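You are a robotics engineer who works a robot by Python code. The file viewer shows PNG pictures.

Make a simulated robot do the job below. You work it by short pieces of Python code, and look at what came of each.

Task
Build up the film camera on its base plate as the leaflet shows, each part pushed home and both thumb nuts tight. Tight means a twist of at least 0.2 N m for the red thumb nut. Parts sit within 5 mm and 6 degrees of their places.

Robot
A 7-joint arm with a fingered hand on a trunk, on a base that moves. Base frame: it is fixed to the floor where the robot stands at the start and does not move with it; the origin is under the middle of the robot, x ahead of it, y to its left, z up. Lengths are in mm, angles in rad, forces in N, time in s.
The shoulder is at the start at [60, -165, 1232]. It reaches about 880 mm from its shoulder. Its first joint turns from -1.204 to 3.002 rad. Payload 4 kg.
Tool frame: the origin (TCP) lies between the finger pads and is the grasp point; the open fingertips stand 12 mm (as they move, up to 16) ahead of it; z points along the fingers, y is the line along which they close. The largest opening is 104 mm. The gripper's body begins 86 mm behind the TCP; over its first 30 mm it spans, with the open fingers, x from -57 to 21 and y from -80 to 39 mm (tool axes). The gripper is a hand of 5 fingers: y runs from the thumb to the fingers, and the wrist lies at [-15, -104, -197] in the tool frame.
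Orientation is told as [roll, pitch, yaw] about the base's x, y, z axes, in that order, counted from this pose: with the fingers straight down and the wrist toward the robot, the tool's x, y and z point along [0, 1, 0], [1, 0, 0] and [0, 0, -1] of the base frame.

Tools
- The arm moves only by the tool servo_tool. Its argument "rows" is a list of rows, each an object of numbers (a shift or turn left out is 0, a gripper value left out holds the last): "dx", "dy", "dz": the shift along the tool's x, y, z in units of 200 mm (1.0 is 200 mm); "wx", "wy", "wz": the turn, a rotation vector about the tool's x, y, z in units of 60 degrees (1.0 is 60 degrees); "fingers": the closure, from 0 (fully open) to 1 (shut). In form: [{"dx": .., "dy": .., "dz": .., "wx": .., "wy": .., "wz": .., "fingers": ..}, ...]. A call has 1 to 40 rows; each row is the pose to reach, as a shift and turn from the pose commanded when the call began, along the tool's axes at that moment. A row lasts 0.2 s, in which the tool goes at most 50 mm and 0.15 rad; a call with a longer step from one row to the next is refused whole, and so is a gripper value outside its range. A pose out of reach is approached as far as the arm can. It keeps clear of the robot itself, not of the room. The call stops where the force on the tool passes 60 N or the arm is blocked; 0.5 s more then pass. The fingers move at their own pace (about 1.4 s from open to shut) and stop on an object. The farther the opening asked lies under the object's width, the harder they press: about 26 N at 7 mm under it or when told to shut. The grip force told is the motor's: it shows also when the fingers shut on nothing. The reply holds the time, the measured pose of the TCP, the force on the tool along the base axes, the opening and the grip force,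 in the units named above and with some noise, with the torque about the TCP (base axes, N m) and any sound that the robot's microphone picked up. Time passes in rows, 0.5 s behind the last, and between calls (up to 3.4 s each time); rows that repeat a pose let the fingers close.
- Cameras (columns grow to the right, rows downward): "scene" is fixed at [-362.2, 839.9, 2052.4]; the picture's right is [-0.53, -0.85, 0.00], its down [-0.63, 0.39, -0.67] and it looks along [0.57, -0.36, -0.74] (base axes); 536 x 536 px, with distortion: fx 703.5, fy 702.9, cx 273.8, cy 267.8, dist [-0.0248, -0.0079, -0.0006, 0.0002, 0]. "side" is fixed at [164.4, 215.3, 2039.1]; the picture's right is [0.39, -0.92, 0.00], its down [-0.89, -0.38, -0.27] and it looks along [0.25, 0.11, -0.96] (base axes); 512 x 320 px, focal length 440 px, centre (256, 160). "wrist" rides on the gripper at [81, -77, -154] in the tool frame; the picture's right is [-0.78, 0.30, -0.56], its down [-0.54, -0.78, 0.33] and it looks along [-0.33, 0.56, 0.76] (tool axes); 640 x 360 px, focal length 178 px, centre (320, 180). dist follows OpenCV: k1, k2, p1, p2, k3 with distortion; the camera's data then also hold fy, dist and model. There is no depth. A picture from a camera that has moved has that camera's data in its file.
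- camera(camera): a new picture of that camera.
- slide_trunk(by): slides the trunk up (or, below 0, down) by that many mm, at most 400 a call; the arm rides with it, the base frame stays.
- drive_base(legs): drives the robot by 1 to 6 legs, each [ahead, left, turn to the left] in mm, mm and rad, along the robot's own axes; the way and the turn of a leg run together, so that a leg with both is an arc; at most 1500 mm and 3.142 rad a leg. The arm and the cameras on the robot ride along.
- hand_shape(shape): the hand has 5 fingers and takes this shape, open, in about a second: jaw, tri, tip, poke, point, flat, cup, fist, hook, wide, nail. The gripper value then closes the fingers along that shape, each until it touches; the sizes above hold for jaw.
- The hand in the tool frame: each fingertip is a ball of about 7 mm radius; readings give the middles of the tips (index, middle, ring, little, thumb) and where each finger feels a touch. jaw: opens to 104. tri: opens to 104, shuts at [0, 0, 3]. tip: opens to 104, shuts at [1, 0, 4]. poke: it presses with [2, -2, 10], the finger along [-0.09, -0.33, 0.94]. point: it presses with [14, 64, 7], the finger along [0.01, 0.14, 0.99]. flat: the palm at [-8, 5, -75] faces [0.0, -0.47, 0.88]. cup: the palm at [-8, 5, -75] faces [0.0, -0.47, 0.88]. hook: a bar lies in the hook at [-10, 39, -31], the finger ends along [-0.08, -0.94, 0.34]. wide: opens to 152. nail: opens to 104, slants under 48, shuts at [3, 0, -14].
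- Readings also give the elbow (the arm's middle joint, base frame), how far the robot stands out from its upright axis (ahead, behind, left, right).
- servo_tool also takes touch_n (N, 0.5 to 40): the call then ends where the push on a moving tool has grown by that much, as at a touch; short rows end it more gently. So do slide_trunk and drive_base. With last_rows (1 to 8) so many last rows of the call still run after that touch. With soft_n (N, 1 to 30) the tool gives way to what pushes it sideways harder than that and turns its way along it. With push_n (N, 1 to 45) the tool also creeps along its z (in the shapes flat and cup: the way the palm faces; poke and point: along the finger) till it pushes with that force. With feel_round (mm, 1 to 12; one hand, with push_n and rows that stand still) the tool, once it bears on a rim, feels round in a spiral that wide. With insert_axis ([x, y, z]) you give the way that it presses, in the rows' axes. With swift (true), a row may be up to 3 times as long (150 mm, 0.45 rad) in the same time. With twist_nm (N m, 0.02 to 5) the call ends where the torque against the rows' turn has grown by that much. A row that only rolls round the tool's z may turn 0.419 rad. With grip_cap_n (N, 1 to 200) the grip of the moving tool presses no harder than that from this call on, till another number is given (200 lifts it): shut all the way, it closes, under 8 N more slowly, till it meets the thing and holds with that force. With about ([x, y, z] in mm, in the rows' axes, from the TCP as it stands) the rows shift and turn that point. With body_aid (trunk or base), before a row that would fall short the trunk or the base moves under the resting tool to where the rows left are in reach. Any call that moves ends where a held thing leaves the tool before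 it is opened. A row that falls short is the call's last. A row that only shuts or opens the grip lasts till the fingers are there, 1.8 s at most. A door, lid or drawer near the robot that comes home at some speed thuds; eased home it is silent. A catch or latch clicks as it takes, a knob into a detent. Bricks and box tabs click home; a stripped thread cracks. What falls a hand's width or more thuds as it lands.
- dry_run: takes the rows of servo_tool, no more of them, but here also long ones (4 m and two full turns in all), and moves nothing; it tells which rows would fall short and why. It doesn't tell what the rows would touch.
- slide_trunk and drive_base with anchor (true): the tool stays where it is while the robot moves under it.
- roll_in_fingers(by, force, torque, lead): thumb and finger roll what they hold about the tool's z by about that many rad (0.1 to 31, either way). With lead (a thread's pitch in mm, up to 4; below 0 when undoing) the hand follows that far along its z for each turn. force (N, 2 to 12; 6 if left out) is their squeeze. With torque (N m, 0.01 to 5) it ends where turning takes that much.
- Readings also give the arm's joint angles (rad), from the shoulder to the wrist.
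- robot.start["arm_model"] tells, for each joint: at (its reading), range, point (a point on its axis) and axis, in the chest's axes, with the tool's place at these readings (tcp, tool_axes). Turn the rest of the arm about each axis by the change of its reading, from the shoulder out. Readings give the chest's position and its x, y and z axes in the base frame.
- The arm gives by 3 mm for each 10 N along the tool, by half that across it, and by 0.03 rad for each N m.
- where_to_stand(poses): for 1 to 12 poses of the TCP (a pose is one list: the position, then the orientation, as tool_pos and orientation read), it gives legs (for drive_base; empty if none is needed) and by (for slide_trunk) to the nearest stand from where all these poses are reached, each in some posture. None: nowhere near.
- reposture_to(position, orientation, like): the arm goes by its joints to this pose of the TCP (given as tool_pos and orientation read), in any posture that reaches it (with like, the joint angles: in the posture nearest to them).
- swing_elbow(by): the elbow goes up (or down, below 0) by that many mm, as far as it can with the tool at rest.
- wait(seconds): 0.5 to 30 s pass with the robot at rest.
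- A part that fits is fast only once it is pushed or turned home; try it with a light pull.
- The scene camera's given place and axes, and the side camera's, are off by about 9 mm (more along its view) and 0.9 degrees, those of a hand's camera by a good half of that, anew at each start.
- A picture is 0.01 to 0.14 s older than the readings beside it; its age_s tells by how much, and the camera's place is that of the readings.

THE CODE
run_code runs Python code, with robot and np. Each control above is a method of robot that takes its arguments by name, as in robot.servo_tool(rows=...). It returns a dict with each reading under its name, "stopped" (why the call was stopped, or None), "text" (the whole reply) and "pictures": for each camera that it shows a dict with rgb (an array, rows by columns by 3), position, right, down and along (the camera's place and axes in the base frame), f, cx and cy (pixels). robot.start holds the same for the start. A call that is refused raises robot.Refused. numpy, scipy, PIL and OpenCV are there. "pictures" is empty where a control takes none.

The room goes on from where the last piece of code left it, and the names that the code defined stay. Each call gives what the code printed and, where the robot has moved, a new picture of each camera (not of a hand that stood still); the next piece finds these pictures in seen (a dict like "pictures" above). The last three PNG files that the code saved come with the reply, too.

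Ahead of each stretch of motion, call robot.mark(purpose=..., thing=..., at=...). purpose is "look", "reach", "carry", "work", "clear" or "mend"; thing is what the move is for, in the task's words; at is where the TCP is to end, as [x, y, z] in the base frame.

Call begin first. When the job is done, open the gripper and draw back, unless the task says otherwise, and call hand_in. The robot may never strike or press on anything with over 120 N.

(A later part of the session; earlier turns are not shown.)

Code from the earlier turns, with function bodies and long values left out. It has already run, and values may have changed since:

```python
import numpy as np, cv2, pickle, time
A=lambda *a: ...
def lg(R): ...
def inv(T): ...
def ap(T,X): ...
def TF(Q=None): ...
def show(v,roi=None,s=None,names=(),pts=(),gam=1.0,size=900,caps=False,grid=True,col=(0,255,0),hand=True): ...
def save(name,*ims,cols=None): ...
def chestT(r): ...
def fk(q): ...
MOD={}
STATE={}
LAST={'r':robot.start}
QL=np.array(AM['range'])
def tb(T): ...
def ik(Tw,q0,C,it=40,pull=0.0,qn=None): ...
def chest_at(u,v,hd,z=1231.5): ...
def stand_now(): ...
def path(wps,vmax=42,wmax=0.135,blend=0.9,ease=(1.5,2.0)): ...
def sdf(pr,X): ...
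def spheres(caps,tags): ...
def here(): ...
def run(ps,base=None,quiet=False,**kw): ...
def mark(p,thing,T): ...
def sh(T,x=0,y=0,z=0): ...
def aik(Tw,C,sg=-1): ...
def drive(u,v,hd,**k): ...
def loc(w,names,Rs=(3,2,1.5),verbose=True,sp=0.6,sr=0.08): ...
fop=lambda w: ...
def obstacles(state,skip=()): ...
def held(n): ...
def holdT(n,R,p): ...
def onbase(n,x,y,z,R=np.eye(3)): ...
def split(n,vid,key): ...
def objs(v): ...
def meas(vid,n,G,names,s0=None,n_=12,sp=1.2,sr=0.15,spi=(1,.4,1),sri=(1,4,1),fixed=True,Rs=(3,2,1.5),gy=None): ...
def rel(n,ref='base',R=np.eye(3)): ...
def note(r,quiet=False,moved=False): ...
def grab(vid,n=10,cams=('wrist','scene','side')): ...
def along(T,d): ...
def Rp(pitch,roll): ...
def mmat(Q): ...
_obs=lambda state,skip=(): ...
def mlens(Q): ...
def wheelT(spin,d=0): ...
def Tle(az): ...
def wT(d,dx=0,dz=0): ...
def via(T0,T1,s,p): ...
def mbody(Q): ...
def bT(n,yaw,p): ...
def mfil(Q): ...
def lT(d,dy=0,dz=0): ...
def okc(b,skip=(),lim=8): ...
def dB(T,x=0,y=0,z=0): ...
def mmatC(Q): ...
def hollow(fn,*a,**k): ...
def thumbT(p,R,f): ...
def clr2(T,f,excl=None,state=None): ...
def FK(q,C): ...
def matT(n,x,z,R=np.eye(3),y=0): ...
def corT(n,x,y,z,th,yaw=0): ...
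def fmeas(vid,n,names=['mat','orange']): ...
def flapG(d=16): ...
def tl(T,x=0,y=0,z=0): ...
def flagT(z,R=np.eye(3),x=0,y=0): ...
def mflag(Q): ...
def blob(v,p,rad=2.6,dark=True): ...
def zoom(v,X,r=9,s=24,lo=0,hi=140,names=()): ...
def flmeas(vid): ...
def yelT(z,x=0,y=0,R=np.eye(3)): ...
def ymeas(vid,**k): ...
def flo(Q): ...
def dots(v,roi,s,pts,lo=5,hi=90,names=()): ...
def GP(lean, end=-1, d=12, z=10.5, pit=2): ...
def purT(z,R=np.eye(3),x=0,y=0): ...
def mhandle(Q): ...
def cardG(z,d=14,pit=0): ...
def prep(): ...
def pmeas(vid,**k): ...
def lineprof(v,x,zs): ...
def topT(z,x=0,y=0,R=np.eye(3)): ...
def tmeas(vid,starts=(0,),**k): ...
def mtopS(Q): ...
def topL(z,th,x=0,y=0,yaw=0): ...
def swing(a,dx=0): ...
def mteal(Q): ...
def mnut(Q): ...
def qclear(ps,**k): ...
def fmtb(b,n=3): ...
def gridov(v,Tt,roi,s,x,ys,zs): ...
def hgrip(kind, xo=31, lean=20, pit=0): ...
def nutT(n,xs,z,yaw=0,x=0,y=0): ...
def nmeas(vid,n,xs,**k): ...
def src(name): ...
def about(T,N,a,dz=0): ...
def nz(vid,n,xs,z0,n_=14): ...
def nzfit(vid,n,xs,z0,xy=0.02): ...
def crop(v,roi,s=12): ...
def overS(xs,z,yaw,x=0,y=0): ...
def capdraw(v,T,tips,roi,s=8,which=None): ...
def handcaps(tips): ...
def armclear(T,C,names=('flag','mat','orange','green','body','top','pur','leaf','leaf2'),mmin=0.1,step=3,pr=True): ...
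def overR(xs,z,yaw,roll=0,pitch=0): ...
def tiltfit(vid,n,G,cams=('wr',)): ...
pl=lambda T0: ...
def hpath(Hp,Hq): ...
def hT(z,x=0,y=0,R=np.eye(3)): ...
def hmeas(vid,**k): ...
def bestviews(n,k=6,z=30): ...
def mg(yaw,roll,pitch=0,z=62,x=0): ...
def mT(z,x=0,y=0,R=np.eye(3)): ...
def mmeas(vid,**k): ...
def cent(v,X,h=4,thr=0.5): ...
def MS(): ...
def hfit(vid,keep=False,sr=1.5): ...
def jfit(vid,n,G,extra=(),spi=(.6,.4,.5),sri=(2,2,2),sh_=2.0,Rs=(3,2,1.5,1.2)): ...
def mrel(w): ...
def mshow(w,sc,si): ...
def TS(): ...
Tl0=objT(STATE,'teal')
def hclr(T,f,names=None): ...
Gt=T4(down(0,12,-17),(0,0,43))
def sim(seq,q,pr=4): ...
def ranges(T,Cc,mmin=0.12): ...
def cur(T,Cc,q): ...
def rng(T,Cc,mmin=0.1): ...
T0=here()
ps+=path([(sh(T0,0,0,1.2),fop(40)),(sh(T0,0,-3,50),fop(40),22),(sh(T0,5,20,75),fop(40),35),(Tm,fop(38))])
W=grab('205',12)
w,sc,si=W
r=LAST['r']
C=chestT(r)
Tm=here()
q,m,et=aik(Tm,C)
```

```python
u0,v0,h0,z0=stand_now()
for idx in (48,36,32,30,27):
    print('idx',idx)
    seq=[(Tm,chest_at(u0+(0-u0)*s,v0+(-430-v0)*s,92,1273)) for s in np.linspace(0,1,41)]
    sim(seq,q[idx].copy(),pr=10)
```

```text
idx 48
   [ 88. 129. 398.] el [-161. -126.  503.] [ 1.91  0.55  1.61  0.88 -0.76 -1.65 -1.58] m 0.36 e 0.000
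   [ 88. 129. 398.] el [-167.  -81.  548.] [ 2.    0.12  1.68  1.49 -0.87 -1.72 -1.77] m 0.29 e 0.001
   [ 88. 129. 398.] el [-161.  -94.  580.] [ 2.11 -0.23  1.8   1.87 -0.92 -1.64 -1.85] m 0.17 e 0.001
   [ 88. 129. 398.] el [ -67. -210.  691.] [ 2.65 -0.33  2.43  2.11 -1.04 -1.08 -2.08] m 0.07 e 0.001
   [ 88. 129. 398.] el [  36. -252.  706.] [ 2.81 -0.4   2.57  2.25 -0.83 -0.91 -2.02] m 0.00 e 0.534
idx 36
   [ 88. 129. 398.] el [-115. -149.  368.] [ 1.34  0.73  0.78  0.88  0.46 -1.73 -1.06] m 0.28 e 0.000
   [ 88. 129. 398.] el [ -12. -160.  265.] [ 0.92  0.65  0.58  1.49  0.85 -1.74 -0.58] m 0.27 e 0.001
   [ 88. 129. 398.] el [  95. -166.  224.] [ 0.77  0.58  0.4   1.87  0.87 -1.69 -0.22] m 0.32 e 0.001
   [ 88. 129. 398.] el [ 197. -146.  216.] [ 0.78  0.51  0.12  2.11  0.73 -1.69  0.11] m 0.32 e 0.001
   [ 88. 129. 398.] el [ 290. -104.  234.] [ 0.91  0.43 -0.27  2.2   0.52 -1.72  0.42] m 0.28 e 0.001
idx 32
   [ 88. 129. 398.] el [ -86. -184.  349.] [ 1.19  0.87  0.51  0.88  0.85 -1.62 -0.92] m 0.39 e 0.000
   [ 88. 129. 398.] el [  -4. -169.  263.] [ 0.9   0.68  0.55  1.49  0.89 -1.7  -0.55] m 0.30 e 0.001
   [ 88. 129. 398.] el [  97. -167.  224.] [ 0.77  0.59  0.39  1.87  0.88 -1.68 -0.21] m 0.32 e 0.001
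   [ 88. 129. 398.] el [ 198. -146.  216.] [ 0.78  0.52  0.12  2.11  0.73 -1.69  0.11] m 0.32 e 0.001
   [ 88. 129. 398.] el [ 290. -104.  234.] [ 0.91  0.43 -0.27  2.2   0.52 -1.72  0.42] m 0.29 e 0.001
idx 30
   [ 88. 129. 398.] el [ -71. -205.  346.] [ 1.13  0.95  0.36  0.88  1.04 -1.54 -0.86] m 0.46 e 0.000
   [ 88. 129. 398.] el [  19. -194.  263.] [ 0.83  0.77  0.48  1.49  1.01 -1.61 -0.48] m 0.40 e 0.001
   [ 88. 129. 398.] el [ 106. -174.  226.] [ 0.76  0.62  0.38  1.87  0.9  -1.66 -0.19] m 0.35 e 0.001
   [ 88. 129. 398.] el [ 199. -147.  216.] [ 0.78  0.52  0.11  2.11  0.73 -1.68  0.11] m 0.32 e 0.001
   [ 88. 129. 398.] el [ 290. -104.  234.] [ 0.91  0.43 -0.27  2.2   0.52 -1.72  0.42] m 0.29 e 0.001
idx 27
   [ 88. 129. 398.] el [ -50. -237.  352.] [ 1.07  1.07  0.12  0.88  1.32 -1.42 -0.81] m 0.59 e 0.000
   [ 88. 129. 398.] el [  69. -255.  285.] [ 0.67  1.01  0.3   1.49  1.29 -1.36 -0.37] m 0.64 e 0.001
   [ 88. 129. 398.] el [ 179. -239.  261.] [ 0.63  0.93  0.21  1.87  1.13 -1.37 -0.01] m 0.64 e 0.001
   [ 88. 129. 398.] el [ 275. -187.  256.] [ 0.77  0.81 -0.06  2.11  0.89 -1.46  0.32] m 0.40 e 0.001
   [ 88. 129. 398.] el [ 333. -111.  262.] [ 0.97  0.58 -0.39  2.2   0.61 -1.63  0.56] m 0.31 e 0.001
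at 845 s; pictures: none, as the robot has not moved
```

```python
def armc(q,C,names=('mon','handle','flag','mat','orange','green','body','top','pur','yel','lens','wheel','leaf','leaf2','table')):
    ob=[(n,p) for n,p in obstacles(STATE,()) if n in names]
    p=ap(C,fk(q)[1]); x,r_,g=spheres([(p[1],p[3],65,62),(p[3],p[5],58,48)],['uparm','forearm'])
    o=[((sdf(pr,x)-r_).min(),n) for n,pr in ob]; d,n=min(o); return d,n,ap(inv(TF()),p[3])
def simc(seq,q,pr=5):
    worst=(999,)
    for i,(T,Cc) in enumerate(seq):
        q,e=ik(T,q,Cc,it=15); d,n,el=armc(q,Cc); mg_=np.minimum(q-QL[:,0],QL[:,1]-q).min()
        if d<worst[0]: worst=(round(d),n,i)
        if pr and i%pr==0: print('  ',i,'el',np.round(el),'clr %.0f %s'%(d,n),np.round(q,2),'m %.2f e %.3f'%(mg_,e))
    print(' worst',worst); return q
for idx,vv,zz in ((31,-430,1273),(31,-470,1273),(27,-430,1273)):
    print(idx,vv,zz)
    seq=[(Tm,chest_at(u0+(0-u0)*s,v0+(vv-v0)*s,92,zz)) for s in np.linspace(0,1,41)]
    qe=simc(seq,q[idx].copy(),8)
```

```text
31 -430 1273
   0 el [ -78. -195.  347.] clr 102 mon [ 1.16  0.91  0.44  0.88  0.95 -1.58 -0.89] m 0.42 e 0.000
   8 el [ -13. -180.  275.] clr 79 mon [ 0.91  0.74  0.53  1.39  0.94 -1.67 -0.59] m 0.34 e 0.001
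   16 el [  60. -173.  236.] clr 70 mon [ 0.8   0.63  0.46  1.74  0.91 -1.68 -0.33] m 0.33 e 0.001
   24 el [ 139. -162.  218.] clr 52 mat [ 0.76  0.56  0.3   1.98  0.83 -1.68 -0.08] m 0.33 e 0.001
   32 el [ 217. -139.  217.] clr 19 flag [ 0.8   0.5   0.05  2.14  0.69 -1.69  0.17] m 0.32 e 0.001
   40 el [ 290. -104.  234.] clr -8 flag [ 0.91  0.43 -0.27  2.2   0.52 -1.72  0.42] m 0.29 e 0.001
 worst (-8, 'flag', 39)
31 -470 1273
   0 el [ -78. -195.  347.] clr 102 mon [ 1.16  0.91  0.44  0.88  0.95 -1.58 -0.89] m 0.42 e 0.000
   8 el [ -14. -184.  278.] clr 82 mon [ 0.93  0.74  0.52  1.37  0.93 -1.65 -0.6 ] m 0.36 e 0.001
   16 el [  51. -177.  241.] clr 72 mon [ 0.84  0.61  0.45  1.69  0.87 -1.67 -0.37] m 0.34 e 0.001
   24 el [ 121. -169.  222.] clr 64 mat [ 0.81  0.5   0.28  1.91  0.77 -1.67 -0.15] m 0.34 e 0.001
   32 el [ 187. -154.  217.] clr 38 mat [ 0.84  0.4   0.06  2.04  0.61 -1.68  0.06] m 0.33 e 0.001
   40 el [ 246. -134.  224.] clr 10 flag [ 0.9   0.29 -0.2   2.07  0.42 -1.69  0.25] m 0.32 e 0.001
 worst (10, 'flag', 40)
27 -430 1273
   0 el [ -50. -237.  352.] clr 118 mon [ 1.07  1.07  0.12  0.88  1.32 -1.42 -0.81] m 0.59 e 0.000
   8 el [  46. -254.  294.] clr 111 mon [ 0.71  1.03  0.29  1.39  1.31 -1.37 -0.45] m 0.64 e 0.001
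   16 el [ 136. -249.  267.] clr 108 mon [ 0.62  0.96  0.27  1.74  1.2  -1.36 -0.15] m 0.65 e 0.001
   24 el [ 221. -223.  257.] clr 90 flag [ 0.67  0.89  0.11  1.98  1.04 -1.39  0.13] m 0.53 e 0.001
   32 el [ 290. -172.  256.] clr 49 flag [ 0.81  0.77 -0.13  2.14  0.84 -1.49  0.38] m 0.37 e 0.001
   40 el [ 333. -111.  262.] clr 30 flag [ 0.97  0.58 -0.39  2.2   0.61 -1.63  0.56] m 0.31 e 0.001
 worst (30, 'flag', 40)
at 845 s; pictures: none, as the robot has not moved
```

```python
qn=np.array(LAST['r']['joint angles']); C=chestT(LAST['r'])
print(np.round(tb(Tl0@Gt),2))
for idx in (25,24,22,20):
    qt=q[idx]; print('idx',idx,np.round(qt,2))
    for s in (0.25,0.5,0.75):
        qq=qn+(qt-qn)*s; T=C@fk(qq)[0]; print('   ',s,np.round(tb(T)[:3,3]),'ang %.0f'%np.degrees(np.linalg.norm(lg(inv(Tm)@T))),'%.0f %s'%armc(qq,C)[:2],np.round(armc(qq,C)[2]))
    seq=[(Tm,chest_at(u0+(0-u0)*s,v0+(-430-v0)*s,92,1273)) for s in np.linspace(0,1,41)]
    qe=simc(seq,qt.copy(),10)
```

```text
[[  0.07  -0.97  -0.24 182.6 ]
 [ -0.96  -0.13   0.26 174.94]
 [ -0.29   0.21  -0.94  43.  ]
 [  0.     0.     0.     1.  ]]
idx 25 [ 1.08  1.16 -0.07  0.88  1.5  -1.33 -0.8 ]
    0.25 [188.  84. 441.] ang 18 143 mon [-120. -144.  448.]
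    0.5 [203.  78. 490.] ang 25 144 mon [ -87. -174.  407.]
    0.75 [155. 109. 482.] ang 18 149 mon [ -60. -213.  377.]
   0 el [ -38. -257.  362.] clr 125 mon [ 1.07  1.16 -0.06  0.88  1.51 -1.33 -0.8 ] m 0.68 e 0.000
   10 el [  99. -300.  324.] clr 128 mon [ 0.56  1.22  0.16  1.49  1.51 -1.14 -0.33] m 0.86 e 0.001
   20 el [ 223. -289.  317.] clr 132 mon [ 0.56  1.2   0.05  1.87  1.29 -1.1   0.1 ] m 0.64 e 0.001
   30 el [ 319. -217.  302.] clr 103 flag [ 0.83  1.02 -0.25  2.11  0.98 -1.28  0.46] m 0.40 e 0.002
   40 el [ 370. -121.  296.] clr 71 flag [ 1.05  0.72 -0.53  2.2   0.69 -1.53  0.69] m 0.31 e 0.001
 worst (71, 'flag', 40)
idx 24 [ 1.09  1.2  -0.17  0.88  1.6  -1.28 -0.8 ]
    0.25 [194.  80. 450.] ang 20 146 mon [-118. -146.  449.]
    0.5 [207.  75. 506.] ang 27 149 mon [ -83. -179.  409.]
    0.75 [154. 111. 493.] ang 20 156 mon [ -55. -220.  382.]
   0 el [ -33. -266.  369.] clr 128 mon [ 1.08  1.2  -0.17  0.88  1.6  -1.28 -0.8 ] m 0.73 e 0.000
   10 el [ 113. -325.  359.] clr 137 mon [ 0.51  1.36  0.04  1.49  1.66 -0.99 -0.34] m 1.01 e 0.002
   20 el [ 239. -315.  361.] clr 141 mon [ 0.57  1.36 -0.09  1.87  1.38 -0.93  0.15] m 0.64 e 0.001
   30 el [ 332. -229.  323.] clr 121 flag [ 0.88  1.1  -0.34  2.11  1.01 -1.2   0.51] m 0.40 e 0.002
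   40 el [ 382. -126.  310.] clr 86 flag [ 1.09  0.77 -0.59  2.2   0.71 -1.49  0.74] m 0.31 e 0.001
 worst (86, 'flag', 40)
idx 22 [ 1.17  1.29 -0.44  0.88  1.79 -1.19 -0.81]
    0.25 [206.  71. 477.] ang 23 156 mon [-113. -151.  455.]
    0.5 [209.  70. 547.] ang 31 162 mon [ -76. -188.  420.]
    0.75 [145. 115. 521.] ang 23 171 mon [ -47. -233.  396.]
   0 el [ -25. -284.  386.] clr 134 mon [ 1.16  1.29 -0.44  0.88  1.8  -1.19 -0.81] m 0.82 e 0.000
   10 el [ 120. -350.  409.] clr 143 mon [ 0.82  1.53 -0.47  1.49  1.89 -0.81 -0.38] m 0.97 e 0.001
   20 el [ 246. -333.  402.] clr 144 mon [ 0.85  1.5  -0.48  1.87  1.46 -0.78  0.18] m 0.64 e 0.001
   30 el [ 346. -245.  356.] clr 141 mon [ 1.    1.21 -0.53  2.11  1.04 -1.1   0.58] m 0.40 e 0.002
   40 el [ 400. -134.  335.] clr 110 flag [ 1.18  0.84 -0.71  2.2   0.75 -1.42  0.82] m 0.31 e 0.001
 worst (110, 'flag', 40)
idx 20 [ 1.38  1.36 -0.84  0.88  1.99 -1.11 -0.84]
    0.25 [215.  60. 521.] ang 28 173 mon [-109. -158.  468.]
    0.5 [198.  66. 611.] ang 38 176 mon [ -70. -197.  442.]
    0.75 [126. 124. 561.] ang 28 191 mon [ -41. -243.  420.]
   0 el [ -19. -298.  407.] clr 138 mon [ 1.37  1.36 -0.84  0.88  2.   -1.1  -0.84] m 0.84 e 0.000
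   10 el [ 121. -352.  415.] clr 144 mon [ 1.24  1.55 -0.91  1.49  1.92 -0.79 -0.39] m 0.95 e 0.001
   20 el [ 247. -337.  413.] clr 144 mon [ 1.25  1.53 -0.91  1.87  1.48 -0.75  0.18] m 0.64 e 0.001
   30 el [ 357. -262.  396.] clr 144 mon [ 1.3   1.32 -0.91  2.11  1.07 -0.97  0.66] m 0.40 e 0.001
   40 el [ 424. -149.  384.] clr 142 mon [ 1.39  0.96 -0.98  2.2   0.8  -1.3   0.95] m 0.31 e 0.001
 worst (138, 'mon', 0)
at 845 s; pictures: none, as the robot has not moved
```

```python
def swidx(q_,T,Cc):
    qa,m,et=aik(T,Cc); el=ap(inv(TF())@Cc,fk(q_)[1][3]); return int(np.linalg.norm(et-el,axis=1).argmin())
Tp=Tl0@Gt
for um in (-250,-180):
    print('um',um)
    seq=[(Tm,chest_at(u0+(um-u0)*s,v0+(-440-v0)*s,92,1273)) for s in np.linspace(0,1,21)]
    qe=simc(seq,q[30].copy(),20); Cm=seq[-1][1]; print(' idx',swidx(qe,Tm,Cm))
    T2=sh(Tp,4,-10,290)
    ps=path([(Tm,0.6),(T2,0.6)])
    qe2=simc([(T,Cm) for T,f in ps],qe,4); print(' idx',swidx(qe2,T2,Cm),rng(T2,Cm))
    seq=[(T2,chest_at(um+(0-um)*s,-440+10*s,92,1273)) for s in np.linspace(0,1,21)]
    qe3=simc(seq,qe2,10); C3=seq[-1][1]; print(' idx',swidx(qe3,T2,C3),rng(T2,C3))
    ps=path([(T2,0.6),(Tp,0.6)])
    qe4=simc([(T,C3) for T,f in ps],qe3,3); print(' idx',swidx(qe4,Tp,C3),rng(Tp,C3))
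armclear(Tp,C3,names=('mon','handle','flag','mat','body','top','leaf','leaf2'),step=2)
```

```text
um -250
   0 el [ -71. -205.  346.] clr 106 mon [ 1.13  0.95  0.36  0.88  1.04 -1.54 -0.86] m 0.46 e 0.000
   20 el [ 110. -171.  224.] clr 69 mon [ 0.75  0.62  0.38  1.9   0.91 -1.66 -0.17] m 0.34 e 0.001
 worst (69, 'mon', 20)
 idx 29
   0 el [ 112. -172.  225.] clr 69 mon [ 0.75  0.63  0.39  1.87  0.94 -1.66 -0.22] m 0.35 e 0.001
   4 el [ 144. -174.  262.] clr 69 flag [ 0.84  0.75  0.32  1.47  1.32 -1.71 -0.77] m 0.30 e 0.000
   8 el [ 187. -180.  361.] clr 100 flag [ 1.21  0.99 -0.38  0.9   1.81 -1.76 -1.41] m 0.25 e 0.000
   12 el [ 130. -118.  455.] clr 103 mon [ 1.73  0.78 -1.35  0.15  2.15 -1.99 -2.1 ] m 0.02 e 0.020
 worst (68, 'flag', 5)
 idx 13 ............................................................
   0 el [ 124. -113.  457.] clr 100 mon [ 1.75  0.76 -1.5   0.1   2.28 -2.   -2.13] m 0.01 e 0.020
   10 el [ 314. -175.  450.] clr 170 flag [ 1.79  1.04 -1.65  1.01  2.49 -1.53 -1.72] m 0.38 e 0.001
   20 el [ 431. -161.  455.] clr 207 flag [ 1.8   1.   -1.66  1.34  2.45 -1.25 -1.48] m 0.41 e 0.001
 worst (100, 'mon', 0)
 idx 15 .......11222357776655433211.........................121.....
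   0 el [ 432. -161.  450.] clr 200 flag [ 1.78  1.01 -1.66  1.35  2.45 -1.22 -1.5 ] m 0.41 e 0.001
   3 el [ 432. -157.  408.] clr 116 flag [ 1.57  1.   -1.7   1.35  2.46 -1.07 -1.68] m 0.40 e 0.000
   6 el [ 413. -141.  357.] clr 58 flag [ 1.34  0.92 -1.69  1.21  2.52 -0.96 -1.91] m 0.34 e 0.000
 worst (53, 'flag', 8)
 idx 13 ........124566666665421.......................11222211......
um -180
   0 el [ -71. -205.  346.] clr 106 mon [ 1.13  0.95  0.36  0.88  1.04 -1.54 -0.86] m 0.46 e 0.000
   20 el [ 159. -159.  216.] clr 46 mat [ 0.76  0.56  0.24  2.03  0.81 -1.68 -0.02] m 0.33 e 0.001
 worst (46, 'mat', 20)
 idx 28
   0 el [ 162. -161.  217.] clr 48 mat [ 0.75  0.57  0.26  2.01  0.85 -1.66 -0.06] m 0.34 e 0.001
   4 el [ 189. -165.  241.] clr 38 flag [ 0.8   0.66  0.28  1.66  1.26 -1.68 -0.62] m 0.32 e 0.000
   8 el [ 238. -171.  316.] clr 61 flag [ 1.03  0.89 -0.15  1.19  1.69 -1.73 -1.19] m 0.28 e 0.000
   12 el [ 242. -155.  416.] clr 126 flag [ 1.55  0.95 -1.11  0.73  2.15 -1.8  -1.76] m 0.21 e 0.000
 worst (35, 'flag', 5)
 idx 19 ....1111111222222222111................................11...
   0 el [ 242. -155.  417.] clr 127 flag [ 1.56  0.95 -1.12  0.73  2.16 -1.8  -1.76] m 0.21 e 0.000
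   10 el [ 345. -166.  406.] clr 146 flag [ 1.51  1.01 -1.15  1.12  2.23 -1.56 -1.54] m 0.45 e 0.001
   20 el [ 426. -150.  403.] clr 175 flag [ 1.49  0.97 -1.17  1.34  2.2  -1.38 -1.35] m 0.63 e 0.000
 worst (127, 'flag', 0)
 idx 18 .......11222357776655433211.........................121.....
   0 el [ 428. -152.  398.] clr 174 flag [ 1.47  0.98 -1.18  1.35  2.2  -1.36 -1.37] m 0.65 e 0.001
   3 el [ 429. -160.  355.] clr 108 flag [ 1.26  0.98 -1.21  1.35  2.19 -1.2  -1.54] m 0.67 e 0.000
   6 el [ 410. -155.  309.] clr 55 flag [ 1.07  0.9  -1.24  1.21  2.21 -1.08 -1.77] m 0.65 e 0.000
 worst (52, 'flag', 7)
 idx 16 ........124566666665421.......................11222211......
  m 0.18 clr 57 flag elbow [ 399. -128.  353.] q [ 1.35  0.86 -1.85  1.13  2.68 -0.92 -2.06]
  m 0.42 clr 57 flag elbow [ 402. -140.  322.] q [ 1.18  0.87 -1.54  1.13  2.44 -0.98 -1.94]
  m 0.65 clr 57 flag elbow [ 399. -152.  291.] q [ 1.02  0.85 -1.24  1.13  2.22 -1.07 -1.85]
  m 0.68 clr 56 flag elbow [ 389. -160.  260.] q [ 0.87  0.8  -0.95  1.13  2.01 -1.17 -1.78]
  m 0.42 clr 54 flag elbow [ 373. -166.  232.] q [ 0.76  0.73 -0.7   1.13  1.82 -1.27 -1.74]
  m 0.16 clr 50 flag elbow [ 351. -169.  206.] q [ 0.68  0.64 -0.47  1.13  1.64 -1.39 -1.72]
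  m 0.18 clr -22 flag elbow [104. -38. 338.] q [ 1.37 -0.2   1.89  1.13 -0.92 -1.83 -2.76]
  m 0.17 clr -15 mon elbow [118. -31. 367.] q [ 1.47 -0.15  2.09  1.13 -1.11 -1.73 -2.83]
  m 0.13 clr -5 flag elbow [137. -27. 394.] q [ 1.56 -0.09  2.28  1.13 -1.29 -1.62 -2.87]
  m 0.10 clr 5 flag elbow [160. -25. 418.] q [ 1.64 -0.01  2.46  1.13 -1.46 -1.51 -2.89]
at 845 s; pictures: none, as the robot has not moved
```

```python
mark('reach','teal receiver',sh(Tp,0,0,100))
r=note(robot.swing_elbow(by=-170))
qn=np.array(r['joint angles']); print(np.round(qn,2),np.round(ap(inv(TF()),A(*r['elbow']))),swidx(qn,here(),chestT(r))); print(r['text'][-300:])
```

```text
t 847.1 stop:None | tcp [ 87.6 128.8 399.1] F [ 0.4 -0.3  0.1] M [ 0.01 -0.    0.  ] open 38.3 grip 0.1 {'out of reach, approached as far as the arm can': 'row 1'}
[ 1.52  0.71  0.83  0.81  0.26 -1.77 -1.11] [-125. -143.  378.] 38
pproached as far as the arm can: row 1
trunk travel left (down, up): [-732.0, 178.0]
robot x, y, heading: [-175.8, 509.0, 0.357]
stands out: [614.0, 240.0, 240.0, 737.0]
chest position: [-173.7, 504.6, 1236.7]
chest axes: [[0.9377, 0.3473, -0.0025], [-0.3473, 0.9377, 0.0043], [0.0038, -0.0032, 1.0]]
at 847 s; pictures: scene, wrist, side
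```

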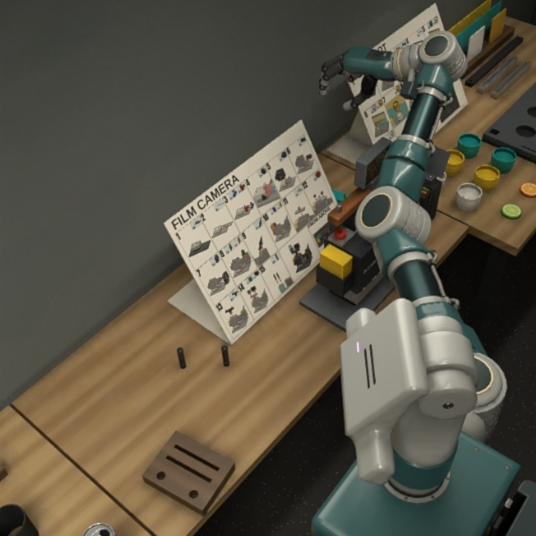

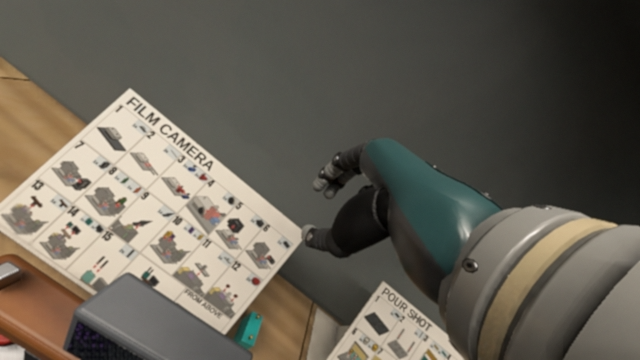

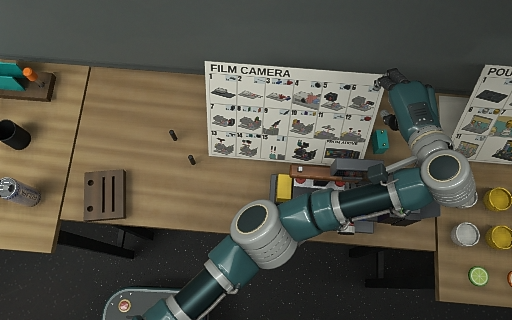

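```python
W=grab('206',12); w,sc,si=W
save('a.png',show(sc,(310,120,420,250),s=7,gam=0.6),show(sc,(310,120,420,250),s=7,gam=0.6,names=['mon','handle']))
Tm=here(); u0,v0,h0,z0=stand_now()
for um in (-250,):
    seq=[(Tm,chest_at(u0+(um-u0)*s,v0+(-440-v0)*s,92,z0)) for s in np.linspace(0,1,41)]
    qe=simc(seq,qn.copy(),8); Cm=seq[-1][1]; print(' idx',swidx(qe,Tm,Cm)); print(rng(Tm,Cm))
```

```text
0 el [-120. -142.  375.] clr 89 mon [ 1.52  0.72  0.83  0.8   0.27 -1.76 -1.11] m 0.25 e 0.000
   8 el [ -86. -129.  318.] clr 60 mon [ 1.3   0.65  0.71  1.12  0.53 -1.83 -0.89] m 0.18 e 0.000
   16 el [ -11. -163.  266.] clr 69 mon [ 1.04  0.75  0.5   1.36  0.9  -1.73 -0.58] m 0.28 e 0.000
   24 el [  40. -171.  243.] clr 70 mon [ 0.92  0.75  0.43  1.55  0.98 -1.69 -0.4 ] m 0.32 e 0.000
   32 el [  87. -171.  228.] clr 69 mon [ 0.87  0.73  0.37  1.71  0.99 -1.67 -0.25] m 0.33 e 0.000
   40 el [ 131. -165.  219.] clr 56 mat [ 0.84  0.71  0.3   1.85  0.97 -1.67 -0.11] m 0.34 e 0.000
 worst (56, 'mat', 40)
 idx 28
.......1223456666566666665432221..............11111122233211
at 847 s; pictures: a.png
```

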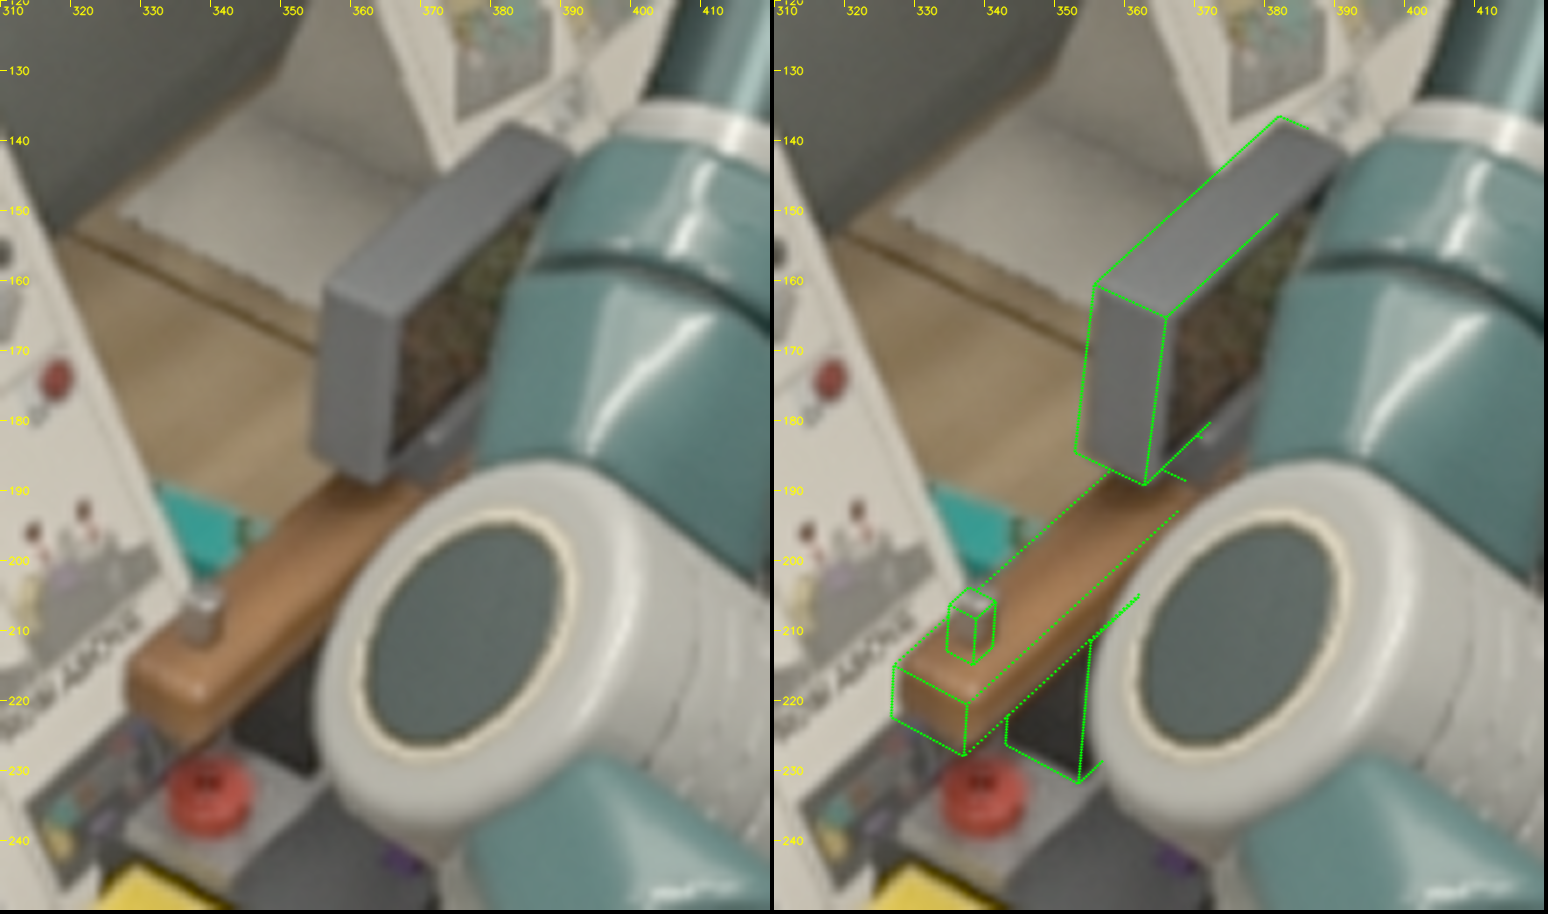

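```python
for uu in (-440,-380,-320,-250):
    Cc=chest_at(uu,-455,92,z0); qa,m,et=aik(Tm,Cc)
    print(uu,' '.join('%d:%.0f(%.2f)'%(i,armc(qa[i],Cc)[0],m[i]) for i in range(24,50,2)))
print(np.round(QL,2))
```

```text
-440 24:119(0.71) 26:108(0.59) 28:96(0.47) 30:84(0.37) 32:71(0.27) 34:58(0.19) 36:51(0.12) 38:52(0.08) 40:62(0.07) 42:77(0.08) 44:95(0.12) 46:114(0.18) 48:131(0.26)
-380 24:116(0.72) 26:102(0.58) 28:88(0.45) 30:73(0.32) 32:56(0.21) 34:43(0.12) 36:33(0.05) 38:33(0.01) 40:46(-0.00) 42:66(0.02) 44:90(0.06) 46:113(0.14) 48:133(0.23)
-320 24:114(0.70) 26:97(0.55) 28:80(0.41) 30:64(0.28) 32:35(0.17) 34:18(0.07) 36:21(0.00) 38:20(-0.04) 40:36(-0.04) 42:60(-0.01) 44:88(0.05) 46:114(0.13) 48:136(0.24)
-250 24:107(0.66) 26:92(0.48) 28:67(0.33) 30:44(0.24) 32:19(0.12) 34:-0(0.03) 36:9(-0.03) 38:10(-0.06) 40:31(-0.05) 42:58(-0.01) 44:89(0.07) 46:117(0.15) 48:140(0.14)
[[-1.15  2.97]
 [-0.4   2.57]
 [-2.57  2.57]
 [ 0.03  2.51]
 [-2.86  2.86]
 [-2.01  2.01]
 [-3.    3.  ]]
at 847 s; pictures: none, as the robot has not moved
```

```python
r=note(robot.swing_elbow(by=-50))
qn=np.array(r['joint angles']); print(np.round(qn,2),np.round(ap(inv(TF()),A(*r['elbow']))),swidx(qn,here(),chestT(r)),stand_now())
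```

```text
t 848.2 stop:None | tcp [ 87.1 129.7 399.7] F [ 1.3  0.4 -0.1] M [-0.05 -0.02 -0.02] open 38.3 grip 0.1 {'out of reach, approached as far as the arm can': 'row 1'}
[ 1.52  0.82  0.55  0.74  0.54 -1.71 -0.98] [-105. -165.  355.] 35 (np.float64(-507.4545310395658), np.float64(-459.77654339358816), np.float64(91.98145485488925), np.float64(1209.3))
at 848 s; pictures: scene, wrist, side
```

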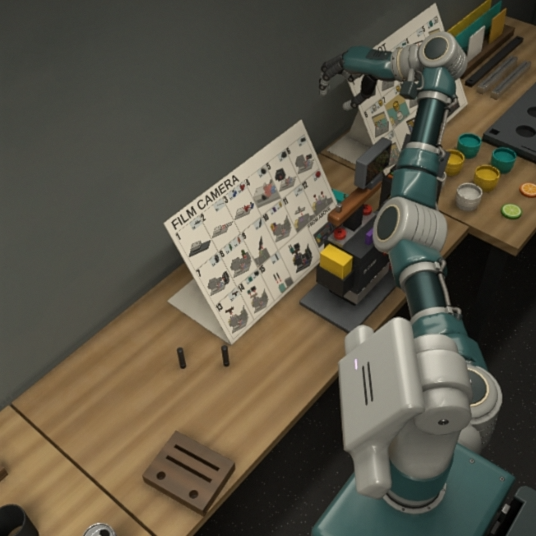

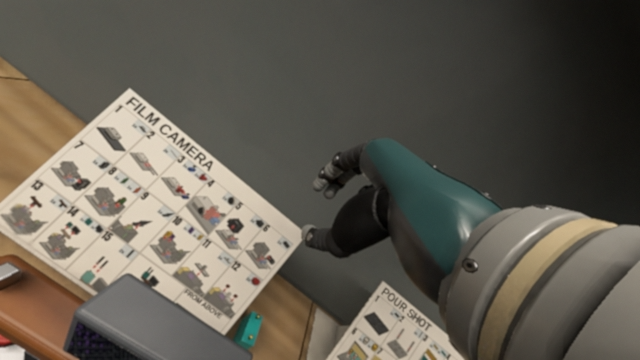

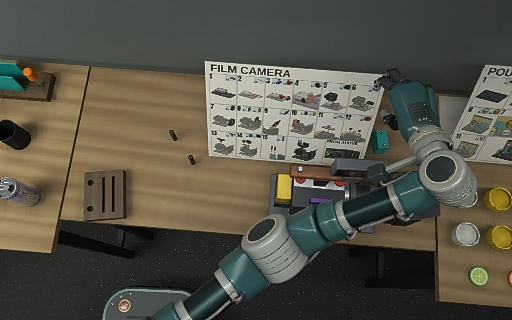

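```python
Tm=here(); u0,v0,h0,z0=stand_now()
for uu in (-440,-380,-320,-270):
    Cc=chest_at(uu,-455,92,z0); qa,m,et=aik(Tm,Cc)
    print(uu,' '.join('%d:%.0f(%.2f)'%(i,armc(qa[i],Cc)[0],m[i]) for i in range(24,44,2)))
um=-270
seq=[(Tm,chest_at(u0+(um-u0)*s,v0+(-450-v0)*s,92,z0)) for s in np.linspace(0,1,41)]
qe=simc(seq,qn.copy(),8); Cm=seq[-1][1]; print(' idx',swidx(qe,Tm,Cm)); print(rng(Tm,Cm))
```

```text
-440 24:116(0.69) 26:105(0.57) 28:93(0.46) 30:81(0.36) 32:68(0.26) 34:56(0.18) 36:48(0.12) 38:49(0.09) 40:58(0.07) 42:73(0.08)
-380 24:113(0.69) 26:99(0.56) 28:84(0.43) 30:70(0.31) 32:50(0.20) 34:36(0.11) 36:30(0.05) 38:29(0.01) 40:41(-0.00) 42:61(0.02)
-320 24:110(0.68) 26:94(0.53) 28:76(0.39) 30:55(0.26) 32:28(0.15) 34:11(0.06) 36:17(-0.01) 38:14(-0.04) 40:31(-0.05) 42:54(-0.02)
-270 24:109(0.65) 26:90(0.47) 28:66(0.33) 30:40(0.23) 32:15(0.11) 34:-4(0.02) 36:4(-0.04) 38:5(-0.07) 40:26(-0.06) 42:52(-0.02)
   0 el [ -98. -160.  351.] clr 88 mon [ 1.51  0.81  0.55  0.75  0.55 -1.71 -0.97] m 0.30 e 0.000
   8 el [ -67. -146.  305.] clr 66 mon [ 1.33  0.74  0.55  1.05  0.67 -1.78 -0.8 ] m 0.23 e 0.000
   16 el [ -14. -159.  267.] clr 67 mon [ 1.15  0.77  0.43  1.27  0.88 -1.74 -0.58] m 0.27 e 0.000
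   24 el [  36. -169.  244.] clr 69 mon [ 1.04  0.78  0.36  1.45  0.98 -1.7  -0.41] m 0.31 e 0.000
   32 el [  80. -170.  230.] clr 68 mon [ 0.98  0.77  0.31  1.6   1.   -1.67 -0.27] m 0.33 e 0.000
   40 el [ 120. -166.  221.] clr 61 mat [ 0.96  0.75  0.25  1.73  0.99 -1.67 -0.14] m 0.34 e 0.000
 worst (61, 'mat', 40)
 idx 28
.......12234556776777777654332211.............11122222333221
at 848 s; pictures: none, as the robot has not moved
```

```python
r=drive(-310,-450,92,anchor=True)
qn=np.array(r['joint angles']); print(np.round(qn,2),np.round(ap(inv(TF()),A(*r['elbow']))),swidx(qn,here(),chestT(r)),armc(qn,chestT(r)))
```

```text
t 853.0 stop:None | tcp [ 91.1 128.8 399. ] F [ 0.4 -0.3  0.1] M [ 0.01 -0.01 -0.02] open 38.3 grip 0.1 
stand [-308.9 -451.3   92.  1208.1]
[ 1.19  0.4   0.6   1.63  0.52 -1.98 -0.57] [-16. -92. 247.] 34 (np.float64(3.5750210757324368), 'pur', array([-12.05, -90.32, 245.74]))
at 853 s; pictures: scene, wrist, side
```

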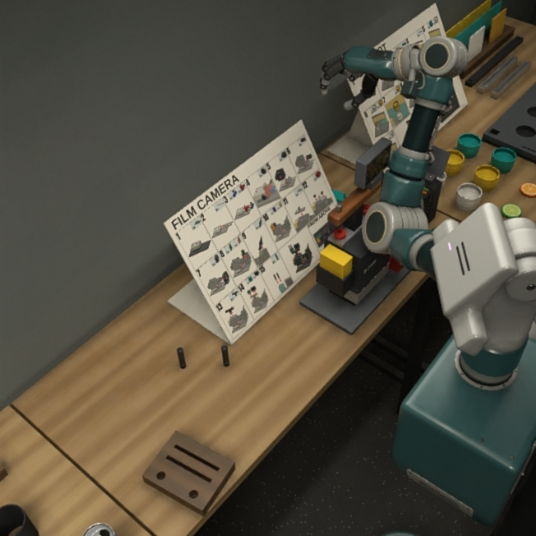

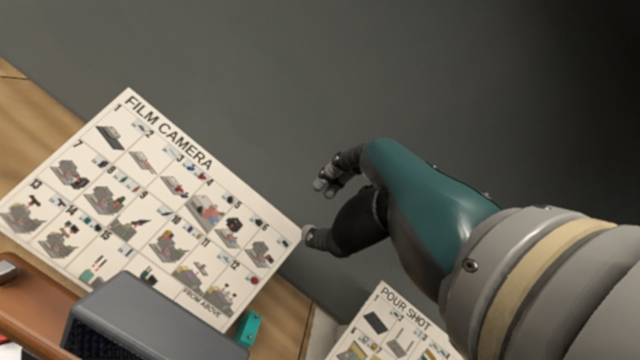

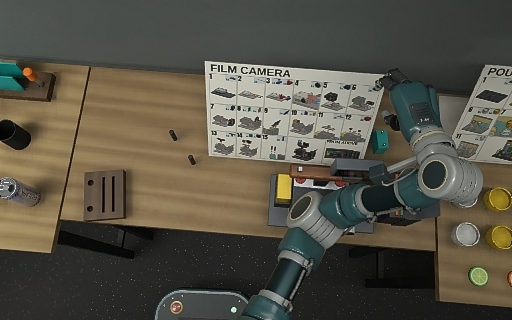

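```python
W0=W; W=grab('207',12); w,sc,si=W
print(r['text'])
save('a.png',show(W0[1],(290,120,450,340),s=4,gam=0.6),show(sc,(290,120,450,340),s=4,gam=0.6),show(sc,(290,120,450,340),s=4,gam=0.6,names=['mon','handle','base','yel','body']))
save('b.png',show(W0[2],(250,130,450,250),s=6,gam=0.6),show(si,(250,130,450,250),s=6,gam=0.6,names=['mon','handle','base','yel']),cols=1)
```

```text
t: 853.0
tool_pos: [575.3, 119.7, 1261.4]
orientation: [0.002, -0.521, 0.585]
force: [-0.2, -0.5, 0.1]
ft_torque: [-0.01, -0.01, -0.02]
opening: 38.3
grasp_force: 0.1
shape: tri
fingertips: [[8.3, 26.4, 4.2], [-7.9, 26.0, 3.6], [-25.0, -7.8, -55.0], [-35.6, -7.8, -61.6], [0.1, -27.8, 2.8]]
joint angles: [1.192, 0.405, 0.6, 1.63, 0.525, -1.984, -0.569]
elbow: [331.8, 153.2, 1109.6]
trunk travel left (down, up): [-703.0, 207.0]
robot x, y, heading: [-101.0, 319.7, 0.349]
stands out: [612.0, 240.0, 240.0, 537.0]
chest position: [-101.8, 318.0, 1208.1]
chest axes: [[0.9377, 0.3473, -0.0026], [-0.3473, 0.9378, 0.003], [0.0035, -0.0019, 1.0]]
at 853 s; pictures: a.png, b.png
```

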